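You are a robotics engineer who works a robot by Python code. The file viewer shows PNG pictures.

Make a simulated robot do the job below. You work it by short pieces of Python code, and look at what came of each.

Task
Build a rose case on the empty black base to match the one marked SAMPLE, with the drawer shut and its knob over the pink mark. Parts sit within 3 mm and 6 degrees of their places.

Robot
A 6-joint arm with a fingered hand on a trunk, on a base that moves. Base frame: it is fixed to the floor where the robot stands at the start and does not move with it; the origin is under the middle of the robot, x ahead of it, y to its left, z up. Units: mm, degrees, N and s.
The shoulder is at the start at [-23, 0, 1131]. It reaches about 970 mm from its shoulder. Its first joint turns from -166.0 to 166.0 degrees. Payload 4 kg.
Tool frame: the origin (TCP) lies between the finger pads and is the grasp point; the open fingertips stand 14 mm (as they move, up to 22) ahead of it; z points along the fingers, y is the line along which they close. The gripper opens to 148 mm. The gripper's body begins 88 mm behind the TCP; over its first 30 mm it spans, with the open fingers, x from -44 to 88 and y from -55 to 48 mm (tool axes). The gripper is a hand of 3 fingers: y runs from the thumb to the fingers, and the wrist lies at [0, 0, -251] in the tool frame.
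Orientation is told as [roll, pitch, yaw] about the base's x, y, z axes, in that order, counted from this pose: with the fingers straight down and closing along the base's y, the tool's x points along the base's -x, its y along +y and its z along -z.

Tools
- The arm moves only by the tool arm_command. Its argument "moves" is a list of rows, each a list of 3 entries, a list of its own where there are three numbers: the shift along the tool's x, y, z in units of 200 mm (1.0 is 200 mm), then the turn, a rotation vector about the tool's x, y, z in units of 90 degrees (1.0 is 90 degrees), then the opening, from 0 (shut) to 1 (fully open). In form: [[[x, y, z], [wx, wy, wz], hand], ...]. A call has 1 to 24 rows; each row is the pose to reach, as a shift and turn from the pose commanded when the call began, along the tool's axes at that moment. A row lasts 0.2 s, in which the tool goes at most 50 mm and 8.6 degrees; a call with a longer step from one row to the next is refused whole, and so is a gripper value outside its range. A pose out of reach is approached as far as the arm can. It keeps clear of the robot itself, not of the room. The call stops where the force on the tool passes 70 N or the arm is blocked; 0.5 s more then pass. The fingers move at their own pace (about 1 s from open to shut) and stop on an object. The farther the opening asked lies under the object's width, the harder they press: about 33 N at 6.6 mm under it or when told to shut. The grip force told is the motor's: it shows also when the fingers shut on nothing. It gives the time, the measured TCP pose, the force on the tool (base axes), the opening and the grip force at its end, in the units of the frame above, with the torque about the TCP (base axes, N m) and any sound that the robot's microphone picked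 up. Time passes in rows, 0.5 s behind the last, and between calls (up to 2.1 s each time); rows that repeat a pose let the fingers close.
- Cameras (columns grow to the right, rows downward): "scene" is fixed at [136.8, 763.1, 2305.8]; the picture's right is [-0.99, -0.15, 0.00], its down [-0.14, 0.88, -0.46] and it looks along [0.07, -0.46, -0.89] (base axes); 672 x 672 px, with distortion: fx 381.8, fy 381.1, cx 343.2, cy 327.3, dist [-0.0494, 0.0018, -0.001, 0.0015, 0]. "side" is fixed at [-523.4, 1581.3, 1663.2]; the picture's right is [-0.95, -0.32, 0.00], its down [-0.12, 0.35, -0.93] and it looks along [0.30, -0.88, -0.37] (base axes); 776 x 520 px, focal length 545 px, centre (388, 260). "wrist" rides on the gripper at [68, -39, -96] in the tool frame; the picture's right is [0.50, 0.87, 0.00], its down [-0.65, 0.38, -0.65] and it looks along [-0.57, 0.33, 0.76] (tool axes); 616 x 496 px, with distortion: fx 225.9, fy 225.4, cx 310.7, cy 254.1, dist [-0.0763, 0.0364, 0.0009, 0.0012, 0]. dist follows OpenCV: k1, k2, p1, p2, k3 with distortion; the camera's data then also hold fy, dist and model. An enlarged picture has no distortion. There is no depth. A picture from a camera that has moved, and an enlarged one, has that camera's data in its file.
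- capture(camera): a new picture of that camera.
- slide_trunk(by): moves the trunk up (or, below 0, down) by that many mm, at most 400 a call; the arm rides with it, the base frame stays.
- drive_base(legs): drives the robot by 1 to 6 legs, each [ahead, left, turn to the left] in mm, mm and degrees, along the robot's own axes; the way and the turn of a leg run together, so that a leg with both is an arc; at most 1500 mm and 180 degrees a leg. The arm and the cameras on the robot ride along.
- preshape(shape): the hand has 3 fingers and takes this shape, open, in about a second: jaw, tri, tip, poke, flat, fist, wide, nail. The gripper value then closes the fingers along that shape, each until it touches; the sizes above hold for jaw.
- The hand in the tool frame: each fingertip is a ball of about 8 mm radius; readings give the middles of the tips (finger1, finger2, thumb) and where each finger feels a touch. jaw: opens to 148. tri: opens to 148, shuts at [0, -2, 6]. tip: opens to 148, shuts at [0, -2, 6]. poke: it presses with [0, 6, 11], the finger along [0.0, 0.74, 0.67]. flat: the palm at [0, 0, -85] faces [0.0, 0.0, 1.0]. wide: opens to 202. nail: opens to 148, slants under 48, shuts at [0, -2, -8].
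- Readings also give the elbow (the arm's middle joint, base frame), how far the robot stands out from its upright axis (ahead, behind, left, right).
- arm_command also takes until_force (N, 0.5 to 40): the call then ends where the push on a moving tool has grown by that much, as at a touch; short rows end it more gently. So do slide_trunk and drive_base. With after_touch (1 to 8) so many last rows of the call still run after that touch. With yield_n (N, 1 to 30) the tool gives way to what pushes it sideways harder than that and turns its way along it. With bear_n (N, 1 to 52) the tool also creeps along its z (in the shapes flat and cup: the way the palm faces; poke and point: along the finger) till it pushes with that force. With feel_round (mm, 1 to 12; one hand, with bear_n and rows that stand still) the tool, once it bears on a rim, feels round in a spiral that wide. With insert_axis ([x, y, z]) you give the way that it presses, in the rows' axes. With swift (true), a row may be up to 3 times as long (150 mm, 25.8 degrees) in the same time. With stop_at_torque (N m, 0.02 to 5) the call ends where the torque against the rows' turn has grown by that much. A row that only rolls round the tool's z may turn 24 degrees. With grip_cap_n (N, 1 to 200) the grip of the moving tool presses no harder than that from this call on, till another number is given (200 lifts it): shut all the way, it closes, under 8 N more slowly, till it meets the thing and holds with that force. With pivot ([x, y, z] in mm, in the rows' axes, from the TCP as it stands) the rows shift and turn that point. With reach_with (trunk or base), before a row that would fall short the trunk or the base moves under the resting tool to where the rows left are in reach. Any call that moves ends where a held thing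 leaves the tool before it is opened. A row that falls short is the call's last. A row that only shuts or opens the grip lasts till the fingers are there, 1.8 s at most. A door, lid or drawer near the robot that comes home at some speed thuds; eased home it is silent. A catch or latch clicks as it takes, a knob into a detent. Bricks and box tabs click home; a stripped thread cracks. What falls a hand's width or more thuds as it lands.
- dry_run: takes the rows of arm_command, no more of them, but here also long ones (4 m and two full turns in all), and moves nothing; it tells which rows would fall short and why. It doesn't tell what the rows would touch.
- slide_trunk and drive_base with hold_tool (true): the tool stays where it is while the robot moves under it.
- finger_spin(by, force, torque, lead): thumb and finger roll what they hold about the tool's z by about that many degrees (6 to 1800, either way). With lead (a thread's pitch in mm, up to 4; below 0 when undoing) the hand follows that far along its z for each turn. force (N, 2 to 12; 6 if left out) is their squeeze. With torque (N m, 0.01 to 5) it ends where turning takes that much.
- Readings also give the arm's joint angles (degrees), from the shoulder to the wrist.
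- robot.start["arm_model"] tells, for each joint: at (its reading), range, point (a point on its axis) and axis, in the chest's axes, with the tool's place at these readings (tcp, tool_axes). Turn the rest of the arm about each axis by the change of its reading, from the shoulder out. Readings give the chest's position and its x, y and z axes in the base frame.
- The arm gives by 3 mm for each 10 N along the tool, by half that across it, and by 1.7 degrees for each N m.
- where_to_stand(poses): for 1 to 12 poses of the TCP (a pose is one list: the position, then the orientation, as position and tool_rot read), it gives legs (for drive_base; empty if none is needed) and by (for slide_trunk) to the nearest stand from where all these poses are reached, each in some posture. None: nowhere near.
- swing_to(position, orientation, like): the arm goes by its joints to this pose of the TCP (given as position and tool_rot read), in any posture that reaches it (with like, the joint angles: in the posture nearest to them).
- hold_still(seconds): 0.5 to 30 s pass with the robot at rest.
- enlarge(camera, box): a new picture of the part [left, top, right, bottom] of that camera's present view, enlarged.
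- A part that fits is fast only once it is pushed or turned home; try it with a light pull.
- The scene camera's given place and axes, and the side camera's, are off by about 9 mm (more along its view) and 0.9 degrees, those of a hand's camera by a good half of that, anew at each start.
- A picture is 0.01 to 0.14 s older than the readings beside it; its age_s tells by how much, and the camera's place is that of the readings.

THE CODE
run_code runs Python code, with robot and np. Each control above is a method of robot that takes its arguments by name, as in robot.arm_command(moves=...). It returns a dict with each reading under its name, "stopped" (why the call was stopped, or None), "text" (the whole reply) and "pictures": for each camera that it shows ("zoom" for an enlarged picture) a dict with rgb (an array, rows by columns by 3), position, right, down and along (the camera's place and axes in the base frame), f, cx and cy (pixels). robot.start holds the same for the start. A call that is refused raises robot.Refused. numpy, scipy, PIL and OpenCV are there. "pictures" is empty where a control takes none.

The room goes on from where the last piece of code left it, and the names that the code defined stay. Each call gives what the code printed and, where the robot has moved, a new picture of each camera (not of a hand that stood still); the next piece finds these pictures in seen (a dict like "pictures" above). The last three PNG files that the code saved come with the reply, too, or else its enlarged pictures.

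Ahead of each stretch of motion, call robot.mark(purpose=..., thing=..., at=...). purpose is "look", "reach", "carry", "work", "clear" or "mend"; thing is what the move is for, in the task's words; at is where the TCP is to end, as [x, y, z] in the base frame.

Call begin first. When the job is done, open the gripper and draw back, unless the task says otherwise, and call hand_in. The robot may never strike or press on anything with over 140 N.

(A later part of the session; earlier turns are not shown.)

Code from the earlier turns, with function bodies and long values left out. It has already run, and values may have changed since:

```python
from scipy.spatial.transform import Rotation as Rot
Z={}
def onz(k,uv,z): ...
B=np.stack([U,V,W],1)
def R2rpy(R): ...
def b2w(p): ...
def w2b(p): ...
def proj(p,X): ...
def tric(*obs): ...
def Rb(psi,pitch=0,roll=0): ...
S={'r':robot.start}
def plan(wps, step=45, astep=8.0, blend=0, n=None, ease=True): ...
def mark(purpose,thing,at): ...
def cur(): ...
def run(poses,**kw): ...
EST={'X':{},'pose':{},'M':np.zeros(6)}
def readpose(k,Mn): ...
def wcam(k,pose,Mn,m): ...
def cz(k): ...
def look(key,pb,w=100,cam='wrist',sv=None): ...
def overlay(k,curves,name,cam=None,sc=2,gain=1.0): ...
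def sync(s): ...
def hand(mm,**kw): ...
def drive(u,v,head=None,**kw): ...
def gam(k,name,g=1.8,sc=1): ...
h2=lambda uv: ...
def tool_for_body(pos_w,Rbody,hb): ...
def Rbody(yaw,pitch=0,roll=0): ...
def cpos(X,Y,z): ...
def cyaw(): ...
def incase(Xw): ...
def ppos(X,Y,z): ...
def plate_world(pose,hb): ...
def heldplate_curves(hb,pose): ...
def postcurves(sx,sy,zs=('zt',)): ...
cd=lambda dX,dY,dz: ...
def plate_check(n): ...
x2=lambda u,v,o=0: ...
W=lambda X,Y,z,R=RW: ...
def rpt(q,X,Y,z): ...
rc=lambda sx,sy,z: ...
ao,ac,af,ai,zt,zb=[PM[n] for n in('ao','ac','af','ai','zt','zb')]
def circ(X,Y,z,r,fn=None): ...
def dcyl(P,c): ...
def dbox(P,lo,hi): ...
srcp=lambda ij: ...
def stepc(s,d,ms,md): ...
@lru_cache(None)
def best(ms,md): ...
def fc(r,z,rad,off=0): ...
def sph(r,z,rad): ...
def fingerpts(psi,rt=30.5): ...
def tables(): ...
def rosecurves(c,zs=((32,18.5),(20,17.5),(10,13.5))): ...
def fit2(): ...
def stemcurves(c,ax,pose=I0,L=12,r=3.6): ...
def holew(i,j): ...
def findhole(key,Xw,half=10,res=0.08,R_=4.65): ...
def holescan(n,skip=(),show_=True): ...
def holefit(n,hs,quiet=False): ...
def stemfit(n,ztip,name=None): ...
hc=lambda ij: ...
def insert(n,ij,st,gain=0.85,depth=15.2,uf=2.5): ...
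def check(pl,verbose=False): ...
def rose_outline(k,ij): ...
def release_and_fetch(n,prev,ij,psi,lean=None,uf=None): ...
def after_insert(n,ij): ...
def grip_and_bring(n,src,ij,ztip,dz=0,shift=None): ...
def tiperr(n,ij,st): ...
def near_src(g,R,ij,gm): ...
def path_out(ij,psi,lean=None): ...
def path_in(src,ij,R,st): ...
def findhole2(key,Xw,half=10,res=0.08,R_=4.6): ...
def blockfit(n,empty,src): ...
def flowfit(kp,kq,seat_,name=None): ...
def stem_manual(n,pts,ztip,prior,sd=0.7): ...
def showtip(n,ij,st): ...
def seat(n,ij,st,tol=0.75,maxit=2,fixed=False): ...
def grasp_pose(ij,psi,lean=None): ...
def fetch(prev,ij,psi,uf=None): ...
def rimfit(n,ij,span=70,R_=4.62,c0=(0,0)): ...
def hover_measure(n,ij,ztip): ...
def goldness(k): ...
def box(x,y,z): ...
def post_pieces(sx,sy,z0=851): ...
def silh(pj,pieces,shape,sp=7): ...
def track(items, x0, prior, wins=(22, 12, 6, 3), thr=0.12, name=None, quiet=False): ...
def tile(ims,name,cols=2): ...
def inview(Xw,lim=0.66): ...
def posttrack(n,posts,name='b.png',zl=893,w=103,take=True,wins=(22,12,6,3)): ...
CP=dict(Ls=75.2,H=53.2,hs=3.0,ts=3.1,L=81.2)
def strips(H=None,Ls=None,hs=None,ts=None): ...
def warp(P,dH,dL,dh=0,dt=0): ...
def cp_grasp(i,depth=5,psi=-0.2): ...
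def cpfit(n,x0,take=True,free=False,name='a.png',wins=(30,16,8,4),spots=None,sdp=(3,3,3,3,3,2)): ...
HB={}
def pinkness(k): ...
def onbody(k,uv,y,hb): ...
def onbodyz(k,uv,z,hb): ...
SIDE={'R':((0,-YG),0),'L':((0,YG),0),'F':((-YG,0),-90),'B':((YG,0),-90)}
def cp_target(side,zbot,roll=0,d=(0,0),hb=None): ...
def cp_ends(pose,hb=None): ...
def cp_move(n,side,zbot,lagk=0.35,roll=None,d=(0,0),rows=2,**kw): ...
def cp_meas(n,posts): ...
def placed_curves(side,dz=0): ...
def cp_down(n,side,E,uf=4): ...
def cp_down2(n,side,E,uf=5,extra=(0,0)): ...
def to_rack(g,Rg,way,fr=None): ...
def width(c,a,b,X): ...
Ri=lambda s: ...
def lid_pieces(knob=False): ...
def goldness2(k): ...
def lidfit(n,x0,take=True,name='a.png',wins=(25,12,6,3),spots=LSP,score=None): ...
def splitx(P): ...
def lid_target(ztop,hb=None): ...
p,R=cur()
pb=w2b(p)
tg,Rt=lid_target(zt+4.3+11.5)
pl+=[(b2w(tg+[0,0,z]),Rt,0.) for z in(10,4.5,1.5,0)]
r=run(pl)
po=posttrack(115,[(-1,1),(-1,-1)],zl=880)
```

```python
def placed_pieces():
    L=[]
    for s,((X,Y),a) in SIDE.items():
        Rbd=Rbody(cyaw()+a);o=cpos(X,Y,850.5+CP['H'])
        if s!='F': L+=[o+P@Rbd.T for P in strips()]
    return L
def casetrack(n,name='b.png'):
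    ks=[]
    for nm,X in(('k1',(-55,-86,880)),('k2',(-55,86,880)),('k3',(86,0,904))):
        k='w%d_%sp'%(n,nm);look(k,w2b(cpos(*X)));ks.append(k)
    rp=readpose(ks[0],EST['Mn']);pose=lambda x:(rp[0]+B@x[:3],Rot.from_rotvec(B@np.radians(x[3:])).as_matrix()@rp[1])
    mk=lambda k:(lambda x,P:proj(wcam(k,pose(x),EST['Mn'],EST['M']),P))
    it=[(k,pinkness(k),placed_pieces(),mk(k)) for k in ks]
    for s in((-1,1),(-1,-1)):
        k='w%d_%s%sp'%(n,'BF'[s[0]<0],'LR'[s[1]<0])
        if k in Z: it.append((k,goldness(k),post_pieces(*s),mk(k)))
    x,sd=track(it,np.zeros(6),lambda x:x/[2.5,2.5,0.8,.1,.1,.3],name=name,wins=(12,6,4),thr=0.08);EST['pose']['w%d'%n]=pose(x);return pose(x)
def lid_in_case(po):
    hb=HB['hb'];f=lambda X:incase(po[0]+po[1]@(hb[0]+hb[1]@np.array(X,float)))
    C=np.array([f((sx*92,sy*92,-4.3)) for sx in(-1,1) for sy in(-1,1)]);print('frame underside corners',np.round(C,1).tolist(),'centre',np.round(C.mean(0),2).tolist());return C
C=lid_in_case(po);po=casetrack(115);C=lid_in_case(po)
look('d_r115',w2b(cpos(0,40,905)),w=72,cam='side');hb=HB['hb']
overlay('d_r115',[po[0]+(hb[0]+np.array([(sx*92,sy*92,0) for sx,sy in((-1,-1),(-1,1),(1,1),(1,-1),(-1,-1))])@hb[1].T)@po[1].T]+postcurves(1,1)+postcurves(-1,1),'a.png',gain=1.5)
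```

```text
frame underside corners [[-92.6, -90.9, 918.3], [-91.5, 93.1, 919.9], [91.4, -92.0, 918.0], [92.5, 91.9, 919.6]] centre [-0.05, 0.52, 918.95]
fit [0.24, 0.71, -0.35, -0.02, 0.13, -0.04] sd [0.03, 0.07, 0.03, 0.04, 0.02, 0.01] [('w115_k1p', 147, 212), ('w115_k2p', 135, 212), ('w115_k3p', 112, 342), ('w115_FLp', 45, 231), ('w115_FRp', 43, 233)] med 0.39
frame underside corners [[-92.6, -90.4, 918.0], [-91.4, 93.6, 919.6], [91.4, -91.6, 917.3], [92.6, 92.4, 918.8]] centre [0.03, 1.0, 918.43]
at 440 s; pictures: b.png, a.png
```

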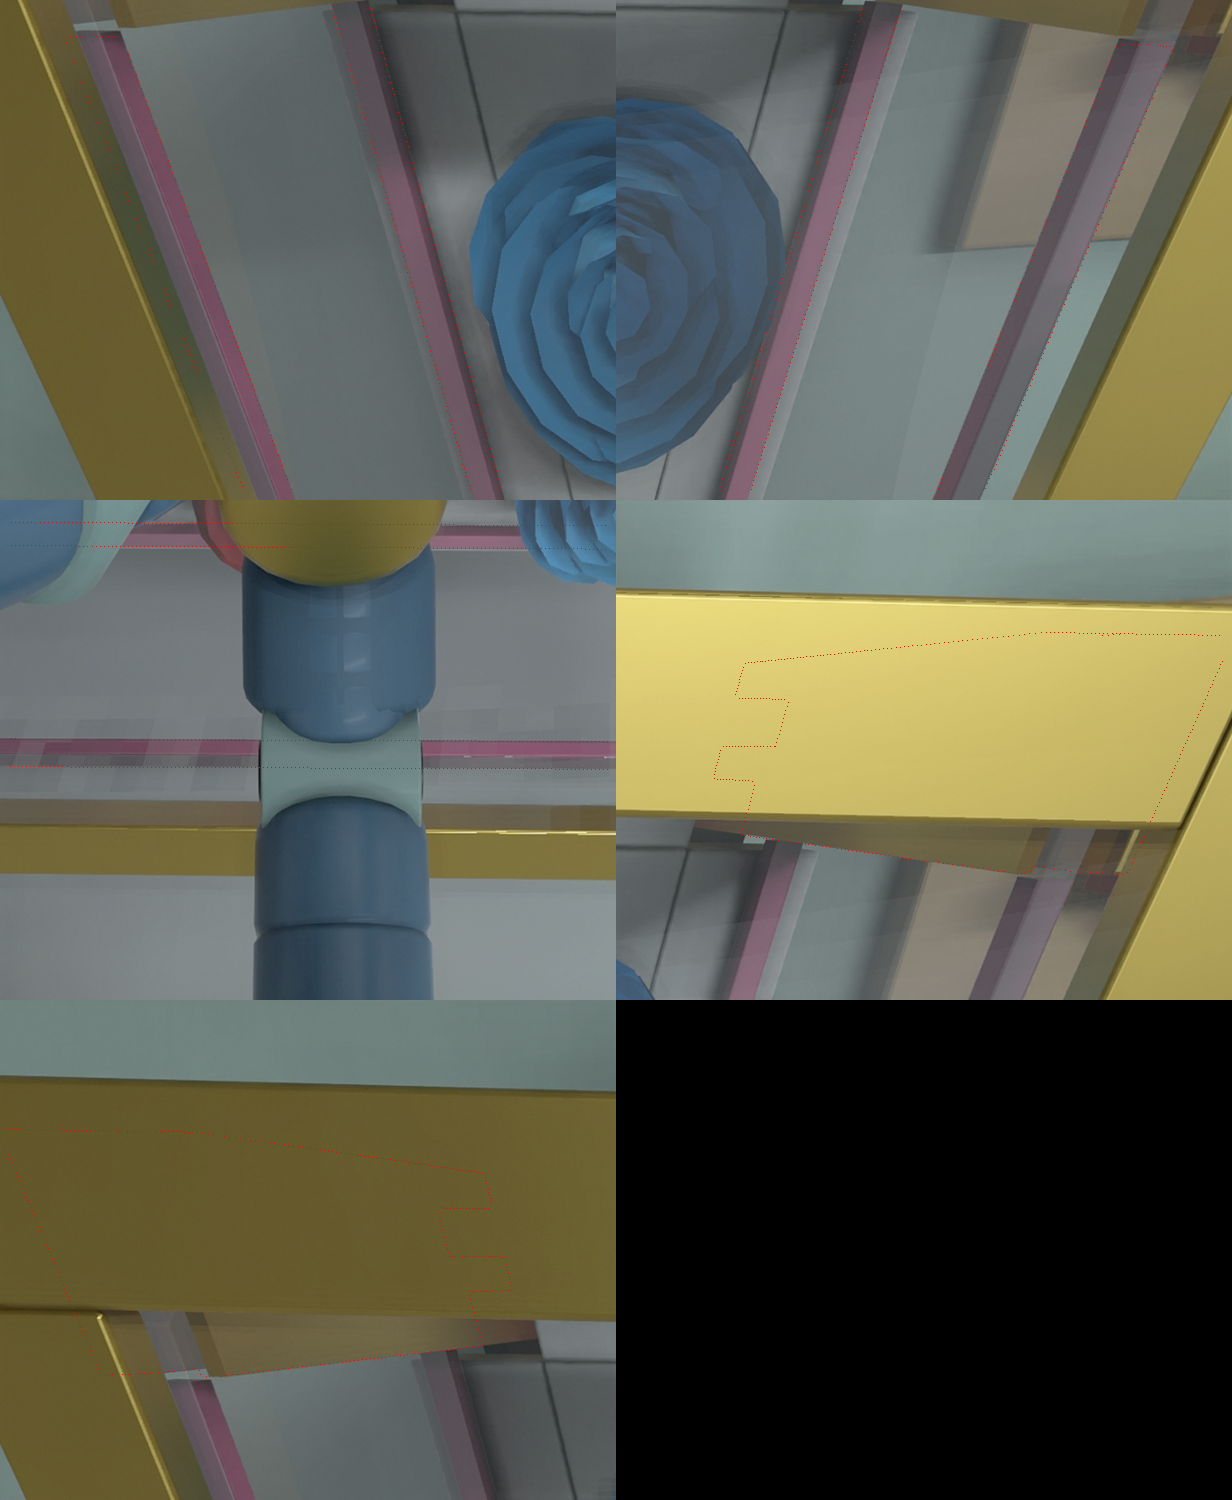

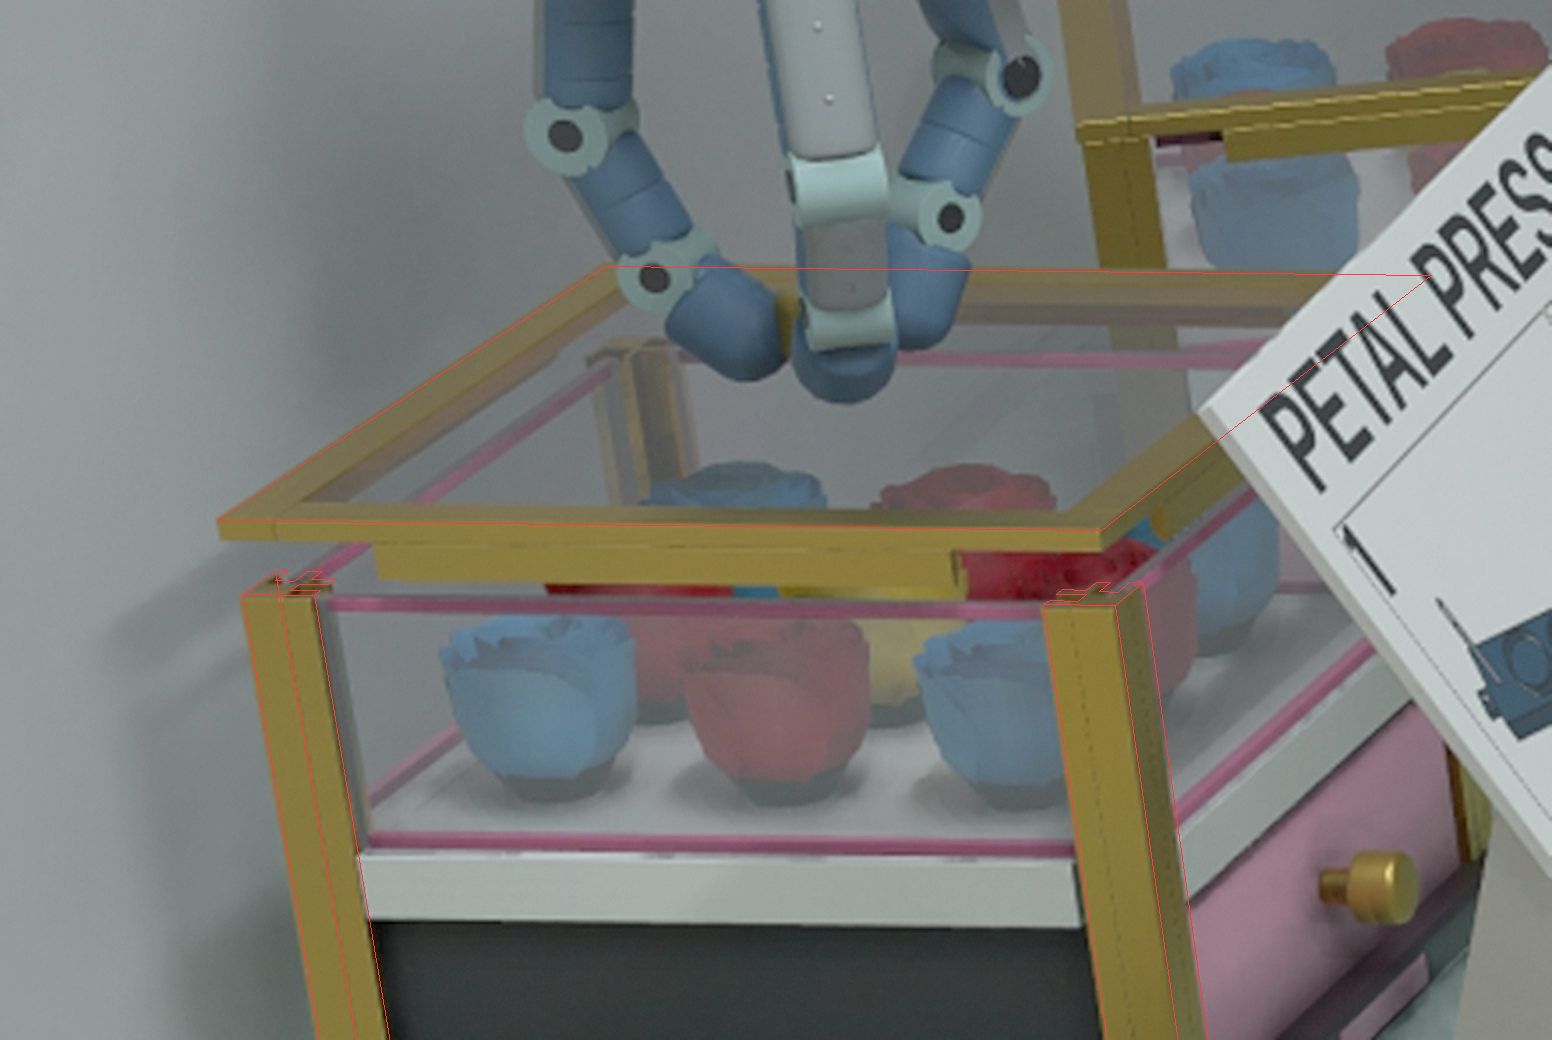

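```python
sync('w115');tg,Rt=lid_target(zt+4.3);tg=tg+cd(0,0.2,0);p,R=cur();print(tg-w2b(p))
pl=[(b2w(tg+[0,0,z]),Rt,0.) for z in(10,8,6,4,2,0,-1.8)]
z0=S['r']['position'][2];r=run(pl,until_force=3.5);print('sank',z0-r['position'][2],'of',w2b(p)[2]-tg[2])
x=lidfit(116,HB['x'],wins=(16,8,4),name=None);po=casetrack(116,name=None);C=lid_in_case(po)
look('d_r116',w2b(cpos(0,40,895)),w=72,cam='side');gam('d_r116','a.png',1.5,2)
```

```text
[ -0.2  -0.6 -11.7]
t 442.2 stop stopped in row 7: the force on the tool changed by as much as was asked; the commanded pose now lies on the row's line, as far along as the tool got | bench [ 950.3 -719.6  930.8] rpy [-0.2, -0.4, -32.5] | F [0.2 0.5 0.6] T [0.04, 0.01, 0.0] | grip 17.9 33.3 | q [159.2, 64.6, 0.0, 58.2, 2.5, 63.8, -68.1]
    {'touch': [[9.0, 5.4, 4.6], [-9.4, 5.1, 4.6], [-0.1, -10.8, 5.2]], "joints allow a turn about the tool's z of": [240.0, -100.0], 'stops so far': 1, 'stopped in row 7': "the force on the tool changed by as much as was asked; the commanded pose now lies on the row's line, as far along as the tool got"}
sank 11.200000000000045 of 11.686959834667618
fit [-0.89, -0.67, 19.09, -0.51, 0.46, 1.53] sd [0.05, 0.1, 0.02, 0.08, 0.04, 0.01] [('w116_c1', 166, 210), ('w116_c2', 167, 210), ('w116_s1', 72, 138), ('w116_s2', 66, 141), ('w116_f', 66, 256), ('w116_n', 69, 172)] med 0.33
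fit [0.32, 0.33, -0.86, 0.0, -0.0, 0.02] sd [0.32, 0.18, 0.08, 0.09, 0.09, 0.08] [('w116_k1p', 99, 214), ('w116_k2p', 64, 215), ('w116_k3p', 40, 273)] med 0.41
frame underside corners [[-92.4, -92.3, 906.0], [-92.9, 91.7, 906.9], [91.6, -91.8, 906.1], [91.1, 92.2, 907.0]] centre [-0.68, -0.07, 906.53]
at 442 s; pictures: scene, wrist, side, a.png
```

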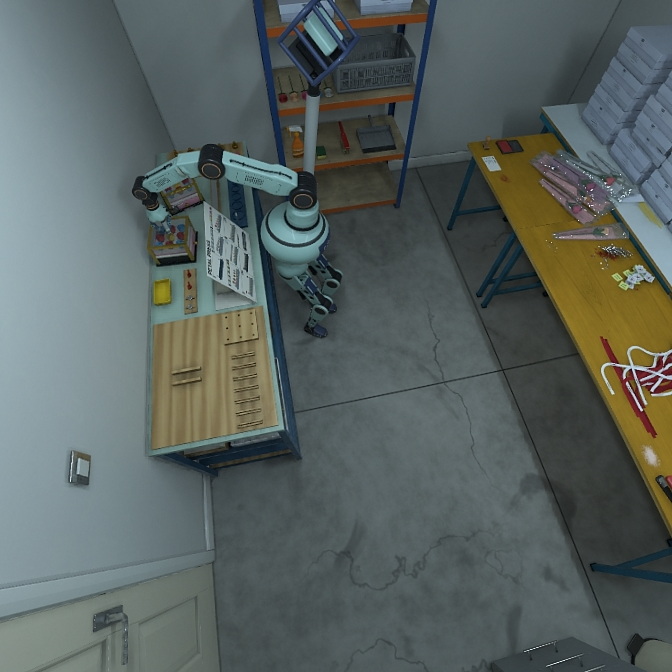

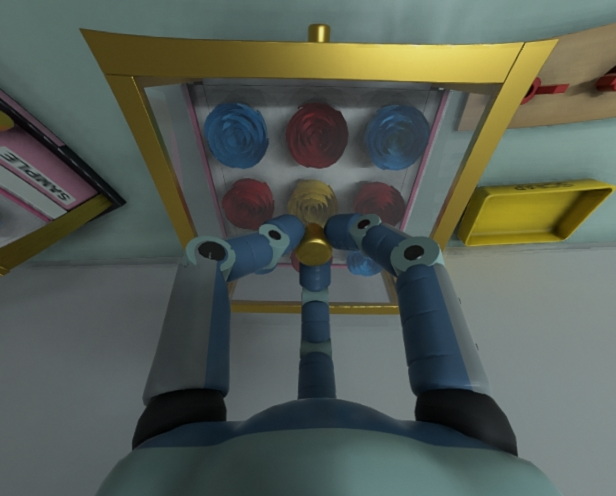

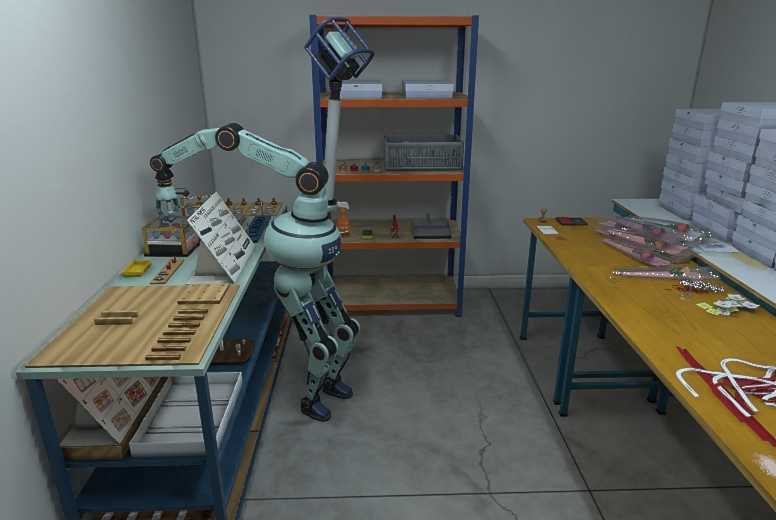

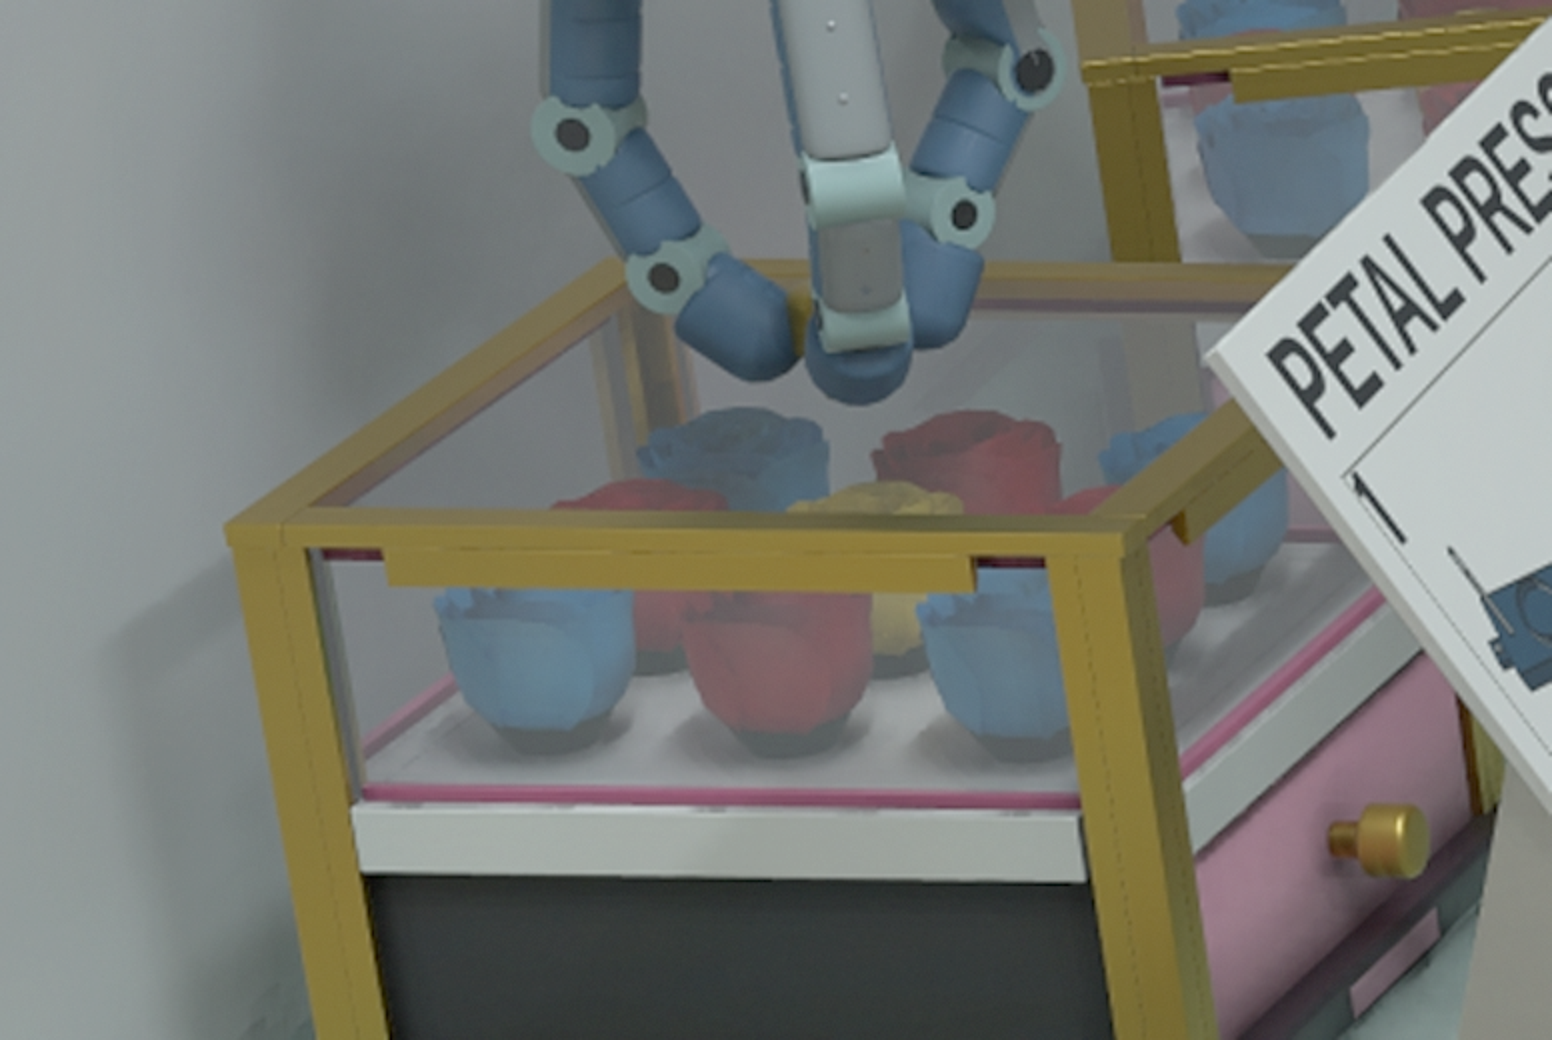

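```python
S['cmd']=EST['pose']['w116'];p,R=cur();pb=w2b(p);end=np.array([885,-590,1020.]);mark('clear','lid',end)
r=hand(42)
pl=plan([(pb+[0,0,40],R,None),(end,Rb(-60),60)],step=44,blend=14);check(pl);r=run(pl)
look('s_fin',w2b(cpos(0,0,860)),w=60,cam='scene');look('d_fin',w2b(cpos(0,0,860)),w=84,cam='side');gam('s_fin','a.png',1.5,2);gam('d_fin','b.png',1.5,2)
look('w117_fr',w2b(cpos(-90,0,830)),w=150);gam('w117_fr','c.png',1.5,2)
```

```text
t 443.4 stop None | bench [ 950.4 -719.6  930.6] rpy [-0.2, -0.4, -32.5] | F [ 0.2 -0.9  0.5] T [0.02, -0.01, -0.02] | grip 43.0 0.1 | q [159.2, 64.6, 0.0, 58.2, 2.5, 63.8, -68.1]
    {'mean force': [-0.35, 0.15, 0.41], "joints allow a turn about the tool's z of": [240.0, -100.0], 'stops so far': 1}
   meas-cmd [-0.  -0.1  0.7] [0.01, -0.07, 0.01]
6 rows; min clearance {'fore': 185, 'elb': 193, 'up': 229, 'hand': 106, 'cam': 84, 'fing': 89} reach 668
t 445.1 stop None | bench [ 884.  -589.9 1019.7] rpy [0.3, -0.3, -60.1] | F [ 0.5 -0.6 -0.1] T [-0.01, -0.01, -0.01] | grip 58.9 0.1 | q [148.4, 45.1, 0.0, 79.0, 4.2, 61.8, -30.7]
    {"joints allow a turn about the tool's z of": [200.0, -140.0], 'stops so far': 1}
   meas-cmd [-1.   0.1 -0.3] [-0.11, -0.41, -0.1]
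at 445 s; pictures: scene, wrist, side, a.png, b.png, c.png
```

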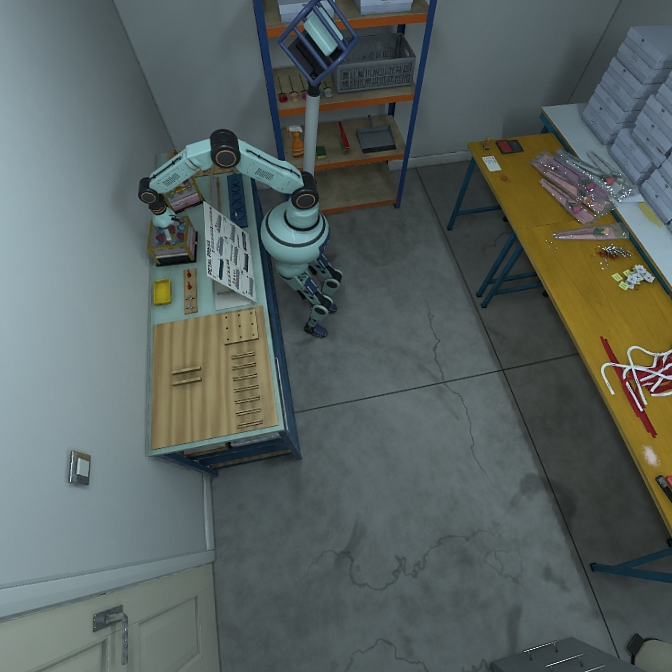

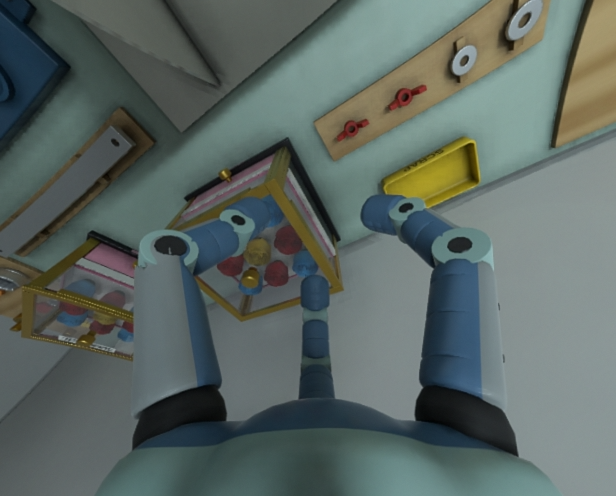

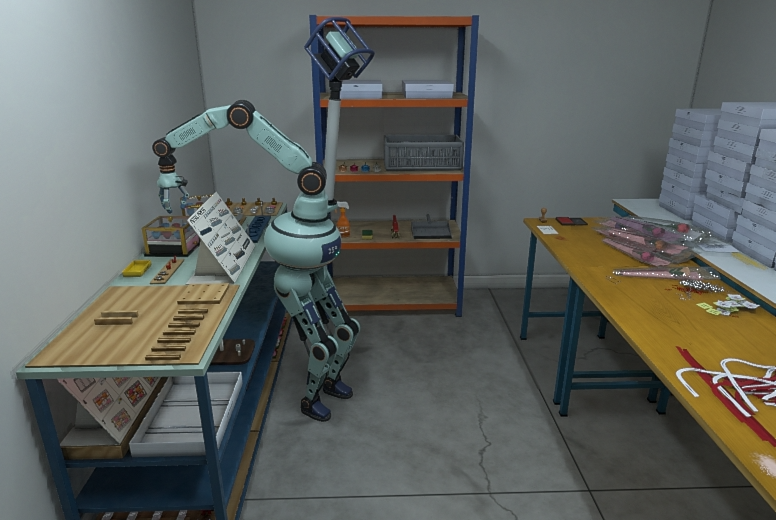

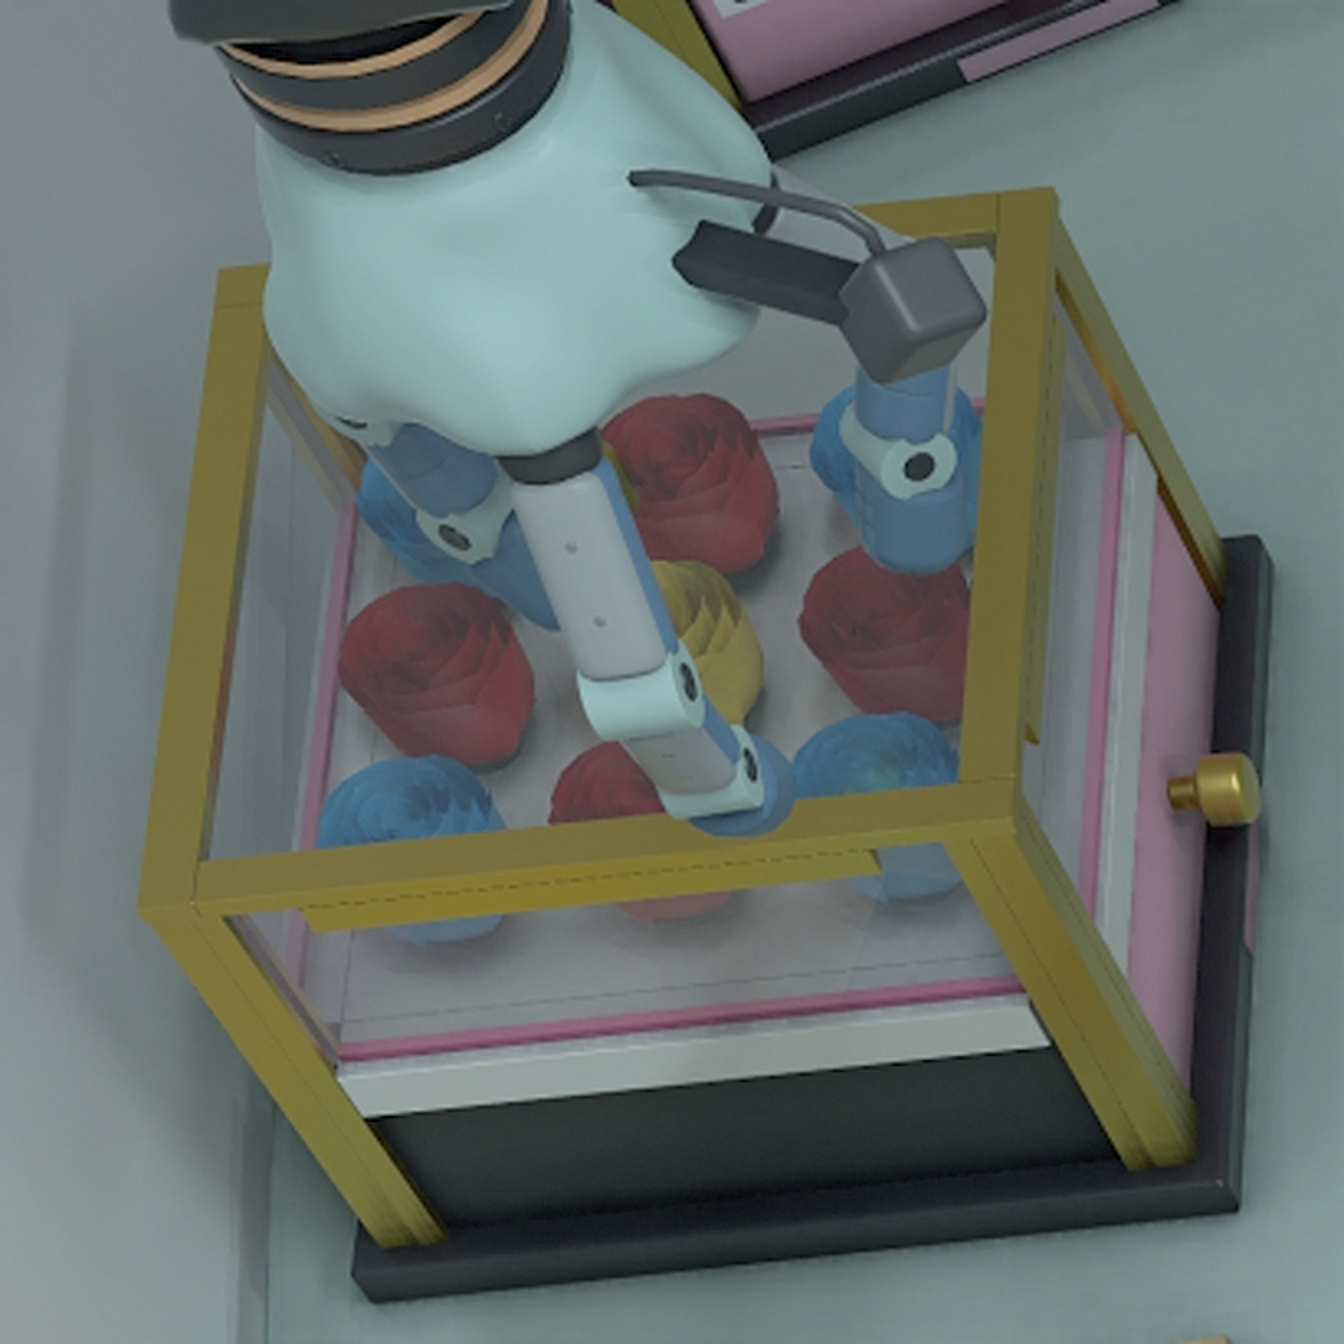

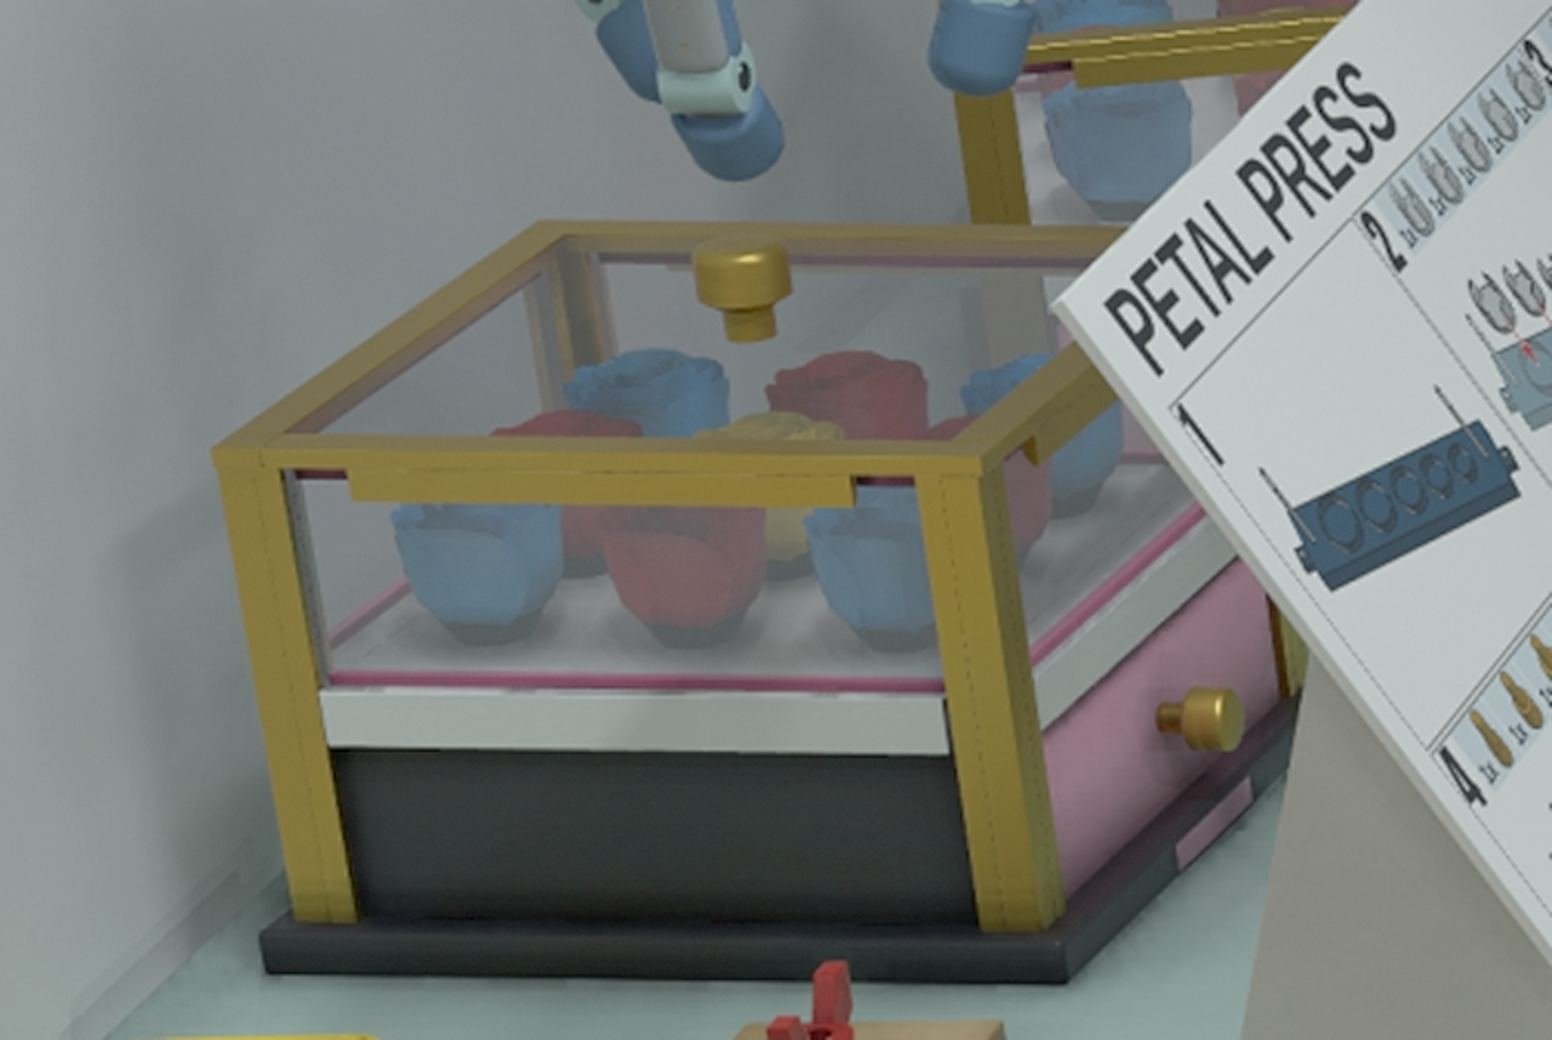

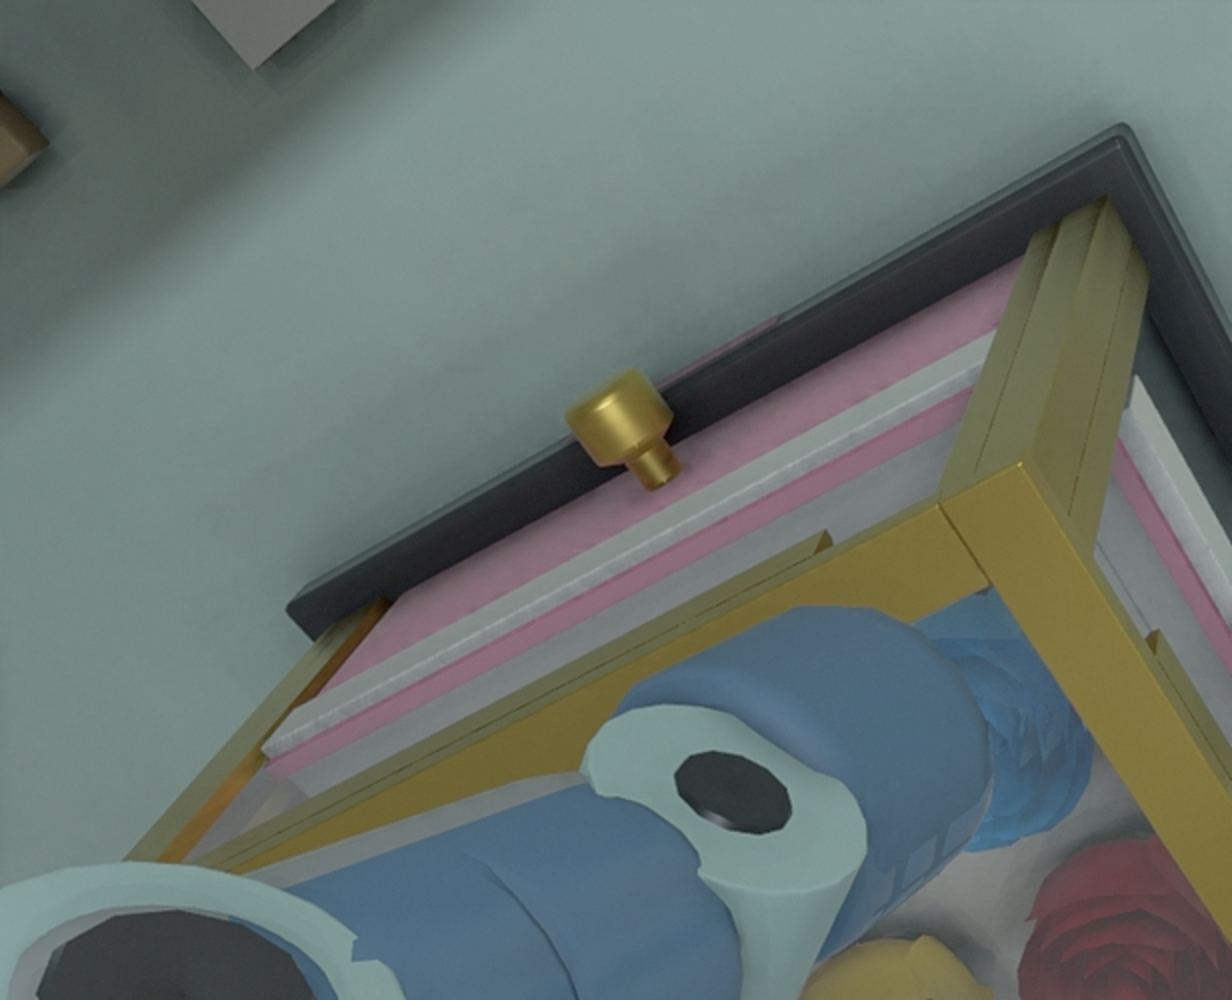

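```python
k1,e=tric(('s_fin',h2((1247,788))),('d_fin',h2((1228,719))));kc=incase(k1);print('knob end in case',kc,e)
k0,e=tric(('s_fin',h2((1172,793))),('d_fin',h2((1163,717))),('w117_fr',h2((664,478))));print('knob root (drawer face)',incase(k0),e)
c=cz('s_sm2');FRs=onz(c,h2((588,1273)),792.7);FLs=onz(c,h2((1275,1000)),792.7);ey=(FLs-FRs)/np.linalg.norm(FLs-FRs);print('sample base width',np.linalg.norm(FLs-FRs))
ex=np.cross(ey,[0,0,1.]);mid=(FLs+FRs)/2
if (onz(c,h2((348,825)),792.7)-mid)@ex<0: ex=-ex
ks=onz(c,h2((915,1097)),kc[2]);print('sample knob end from base front',round((ks-mid)@ex,1),'along',round((ks-mid)@ey,1))
c=cz('s_fin');a=onz(c,h2((1257,537)),792.7);b=onz(c,h2((1222,1181)),792.7);print('own base front corners',incase(a),incase(b))
print('own knob end from base front',round(kc[0]-(incase(a)[0]+incase(b)[0])/2,1))
look('s_all',(830,-600,800),w=220,cam='scene');gam('s_all','a.png',1.4,2)
```

```text
knob end in case [-105.8    1.2  813.5] [0.4 0.4]
knob root (drawer face) [-89.4   1.  813.8] [0.4 0.4 0.5]
sample base width 192.50160554431673
sample knob end from base front -8.0 along -0.8
own base front corners [-97.7 -95.1 792.7] [-97.5  97.8 792.7]
own knob end from base front -8.1
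at 445 s; pictures: a.png
```

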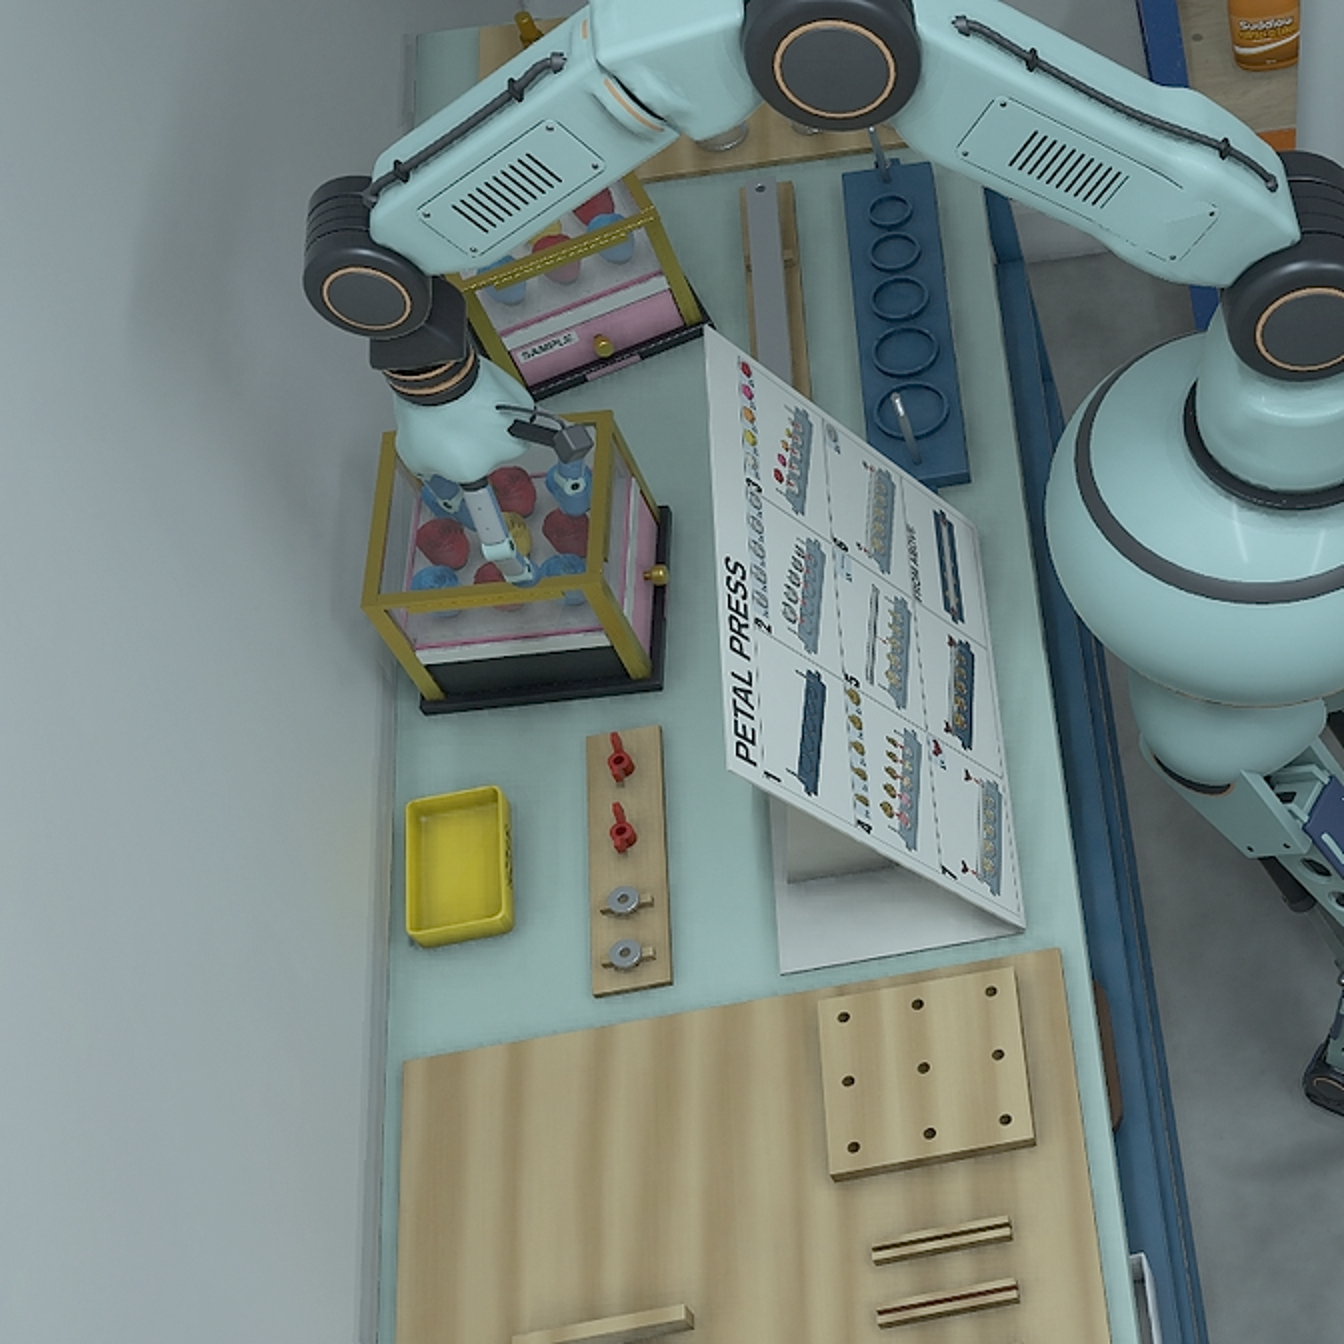

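Request:
hand_in()

```text
Handed in.
```

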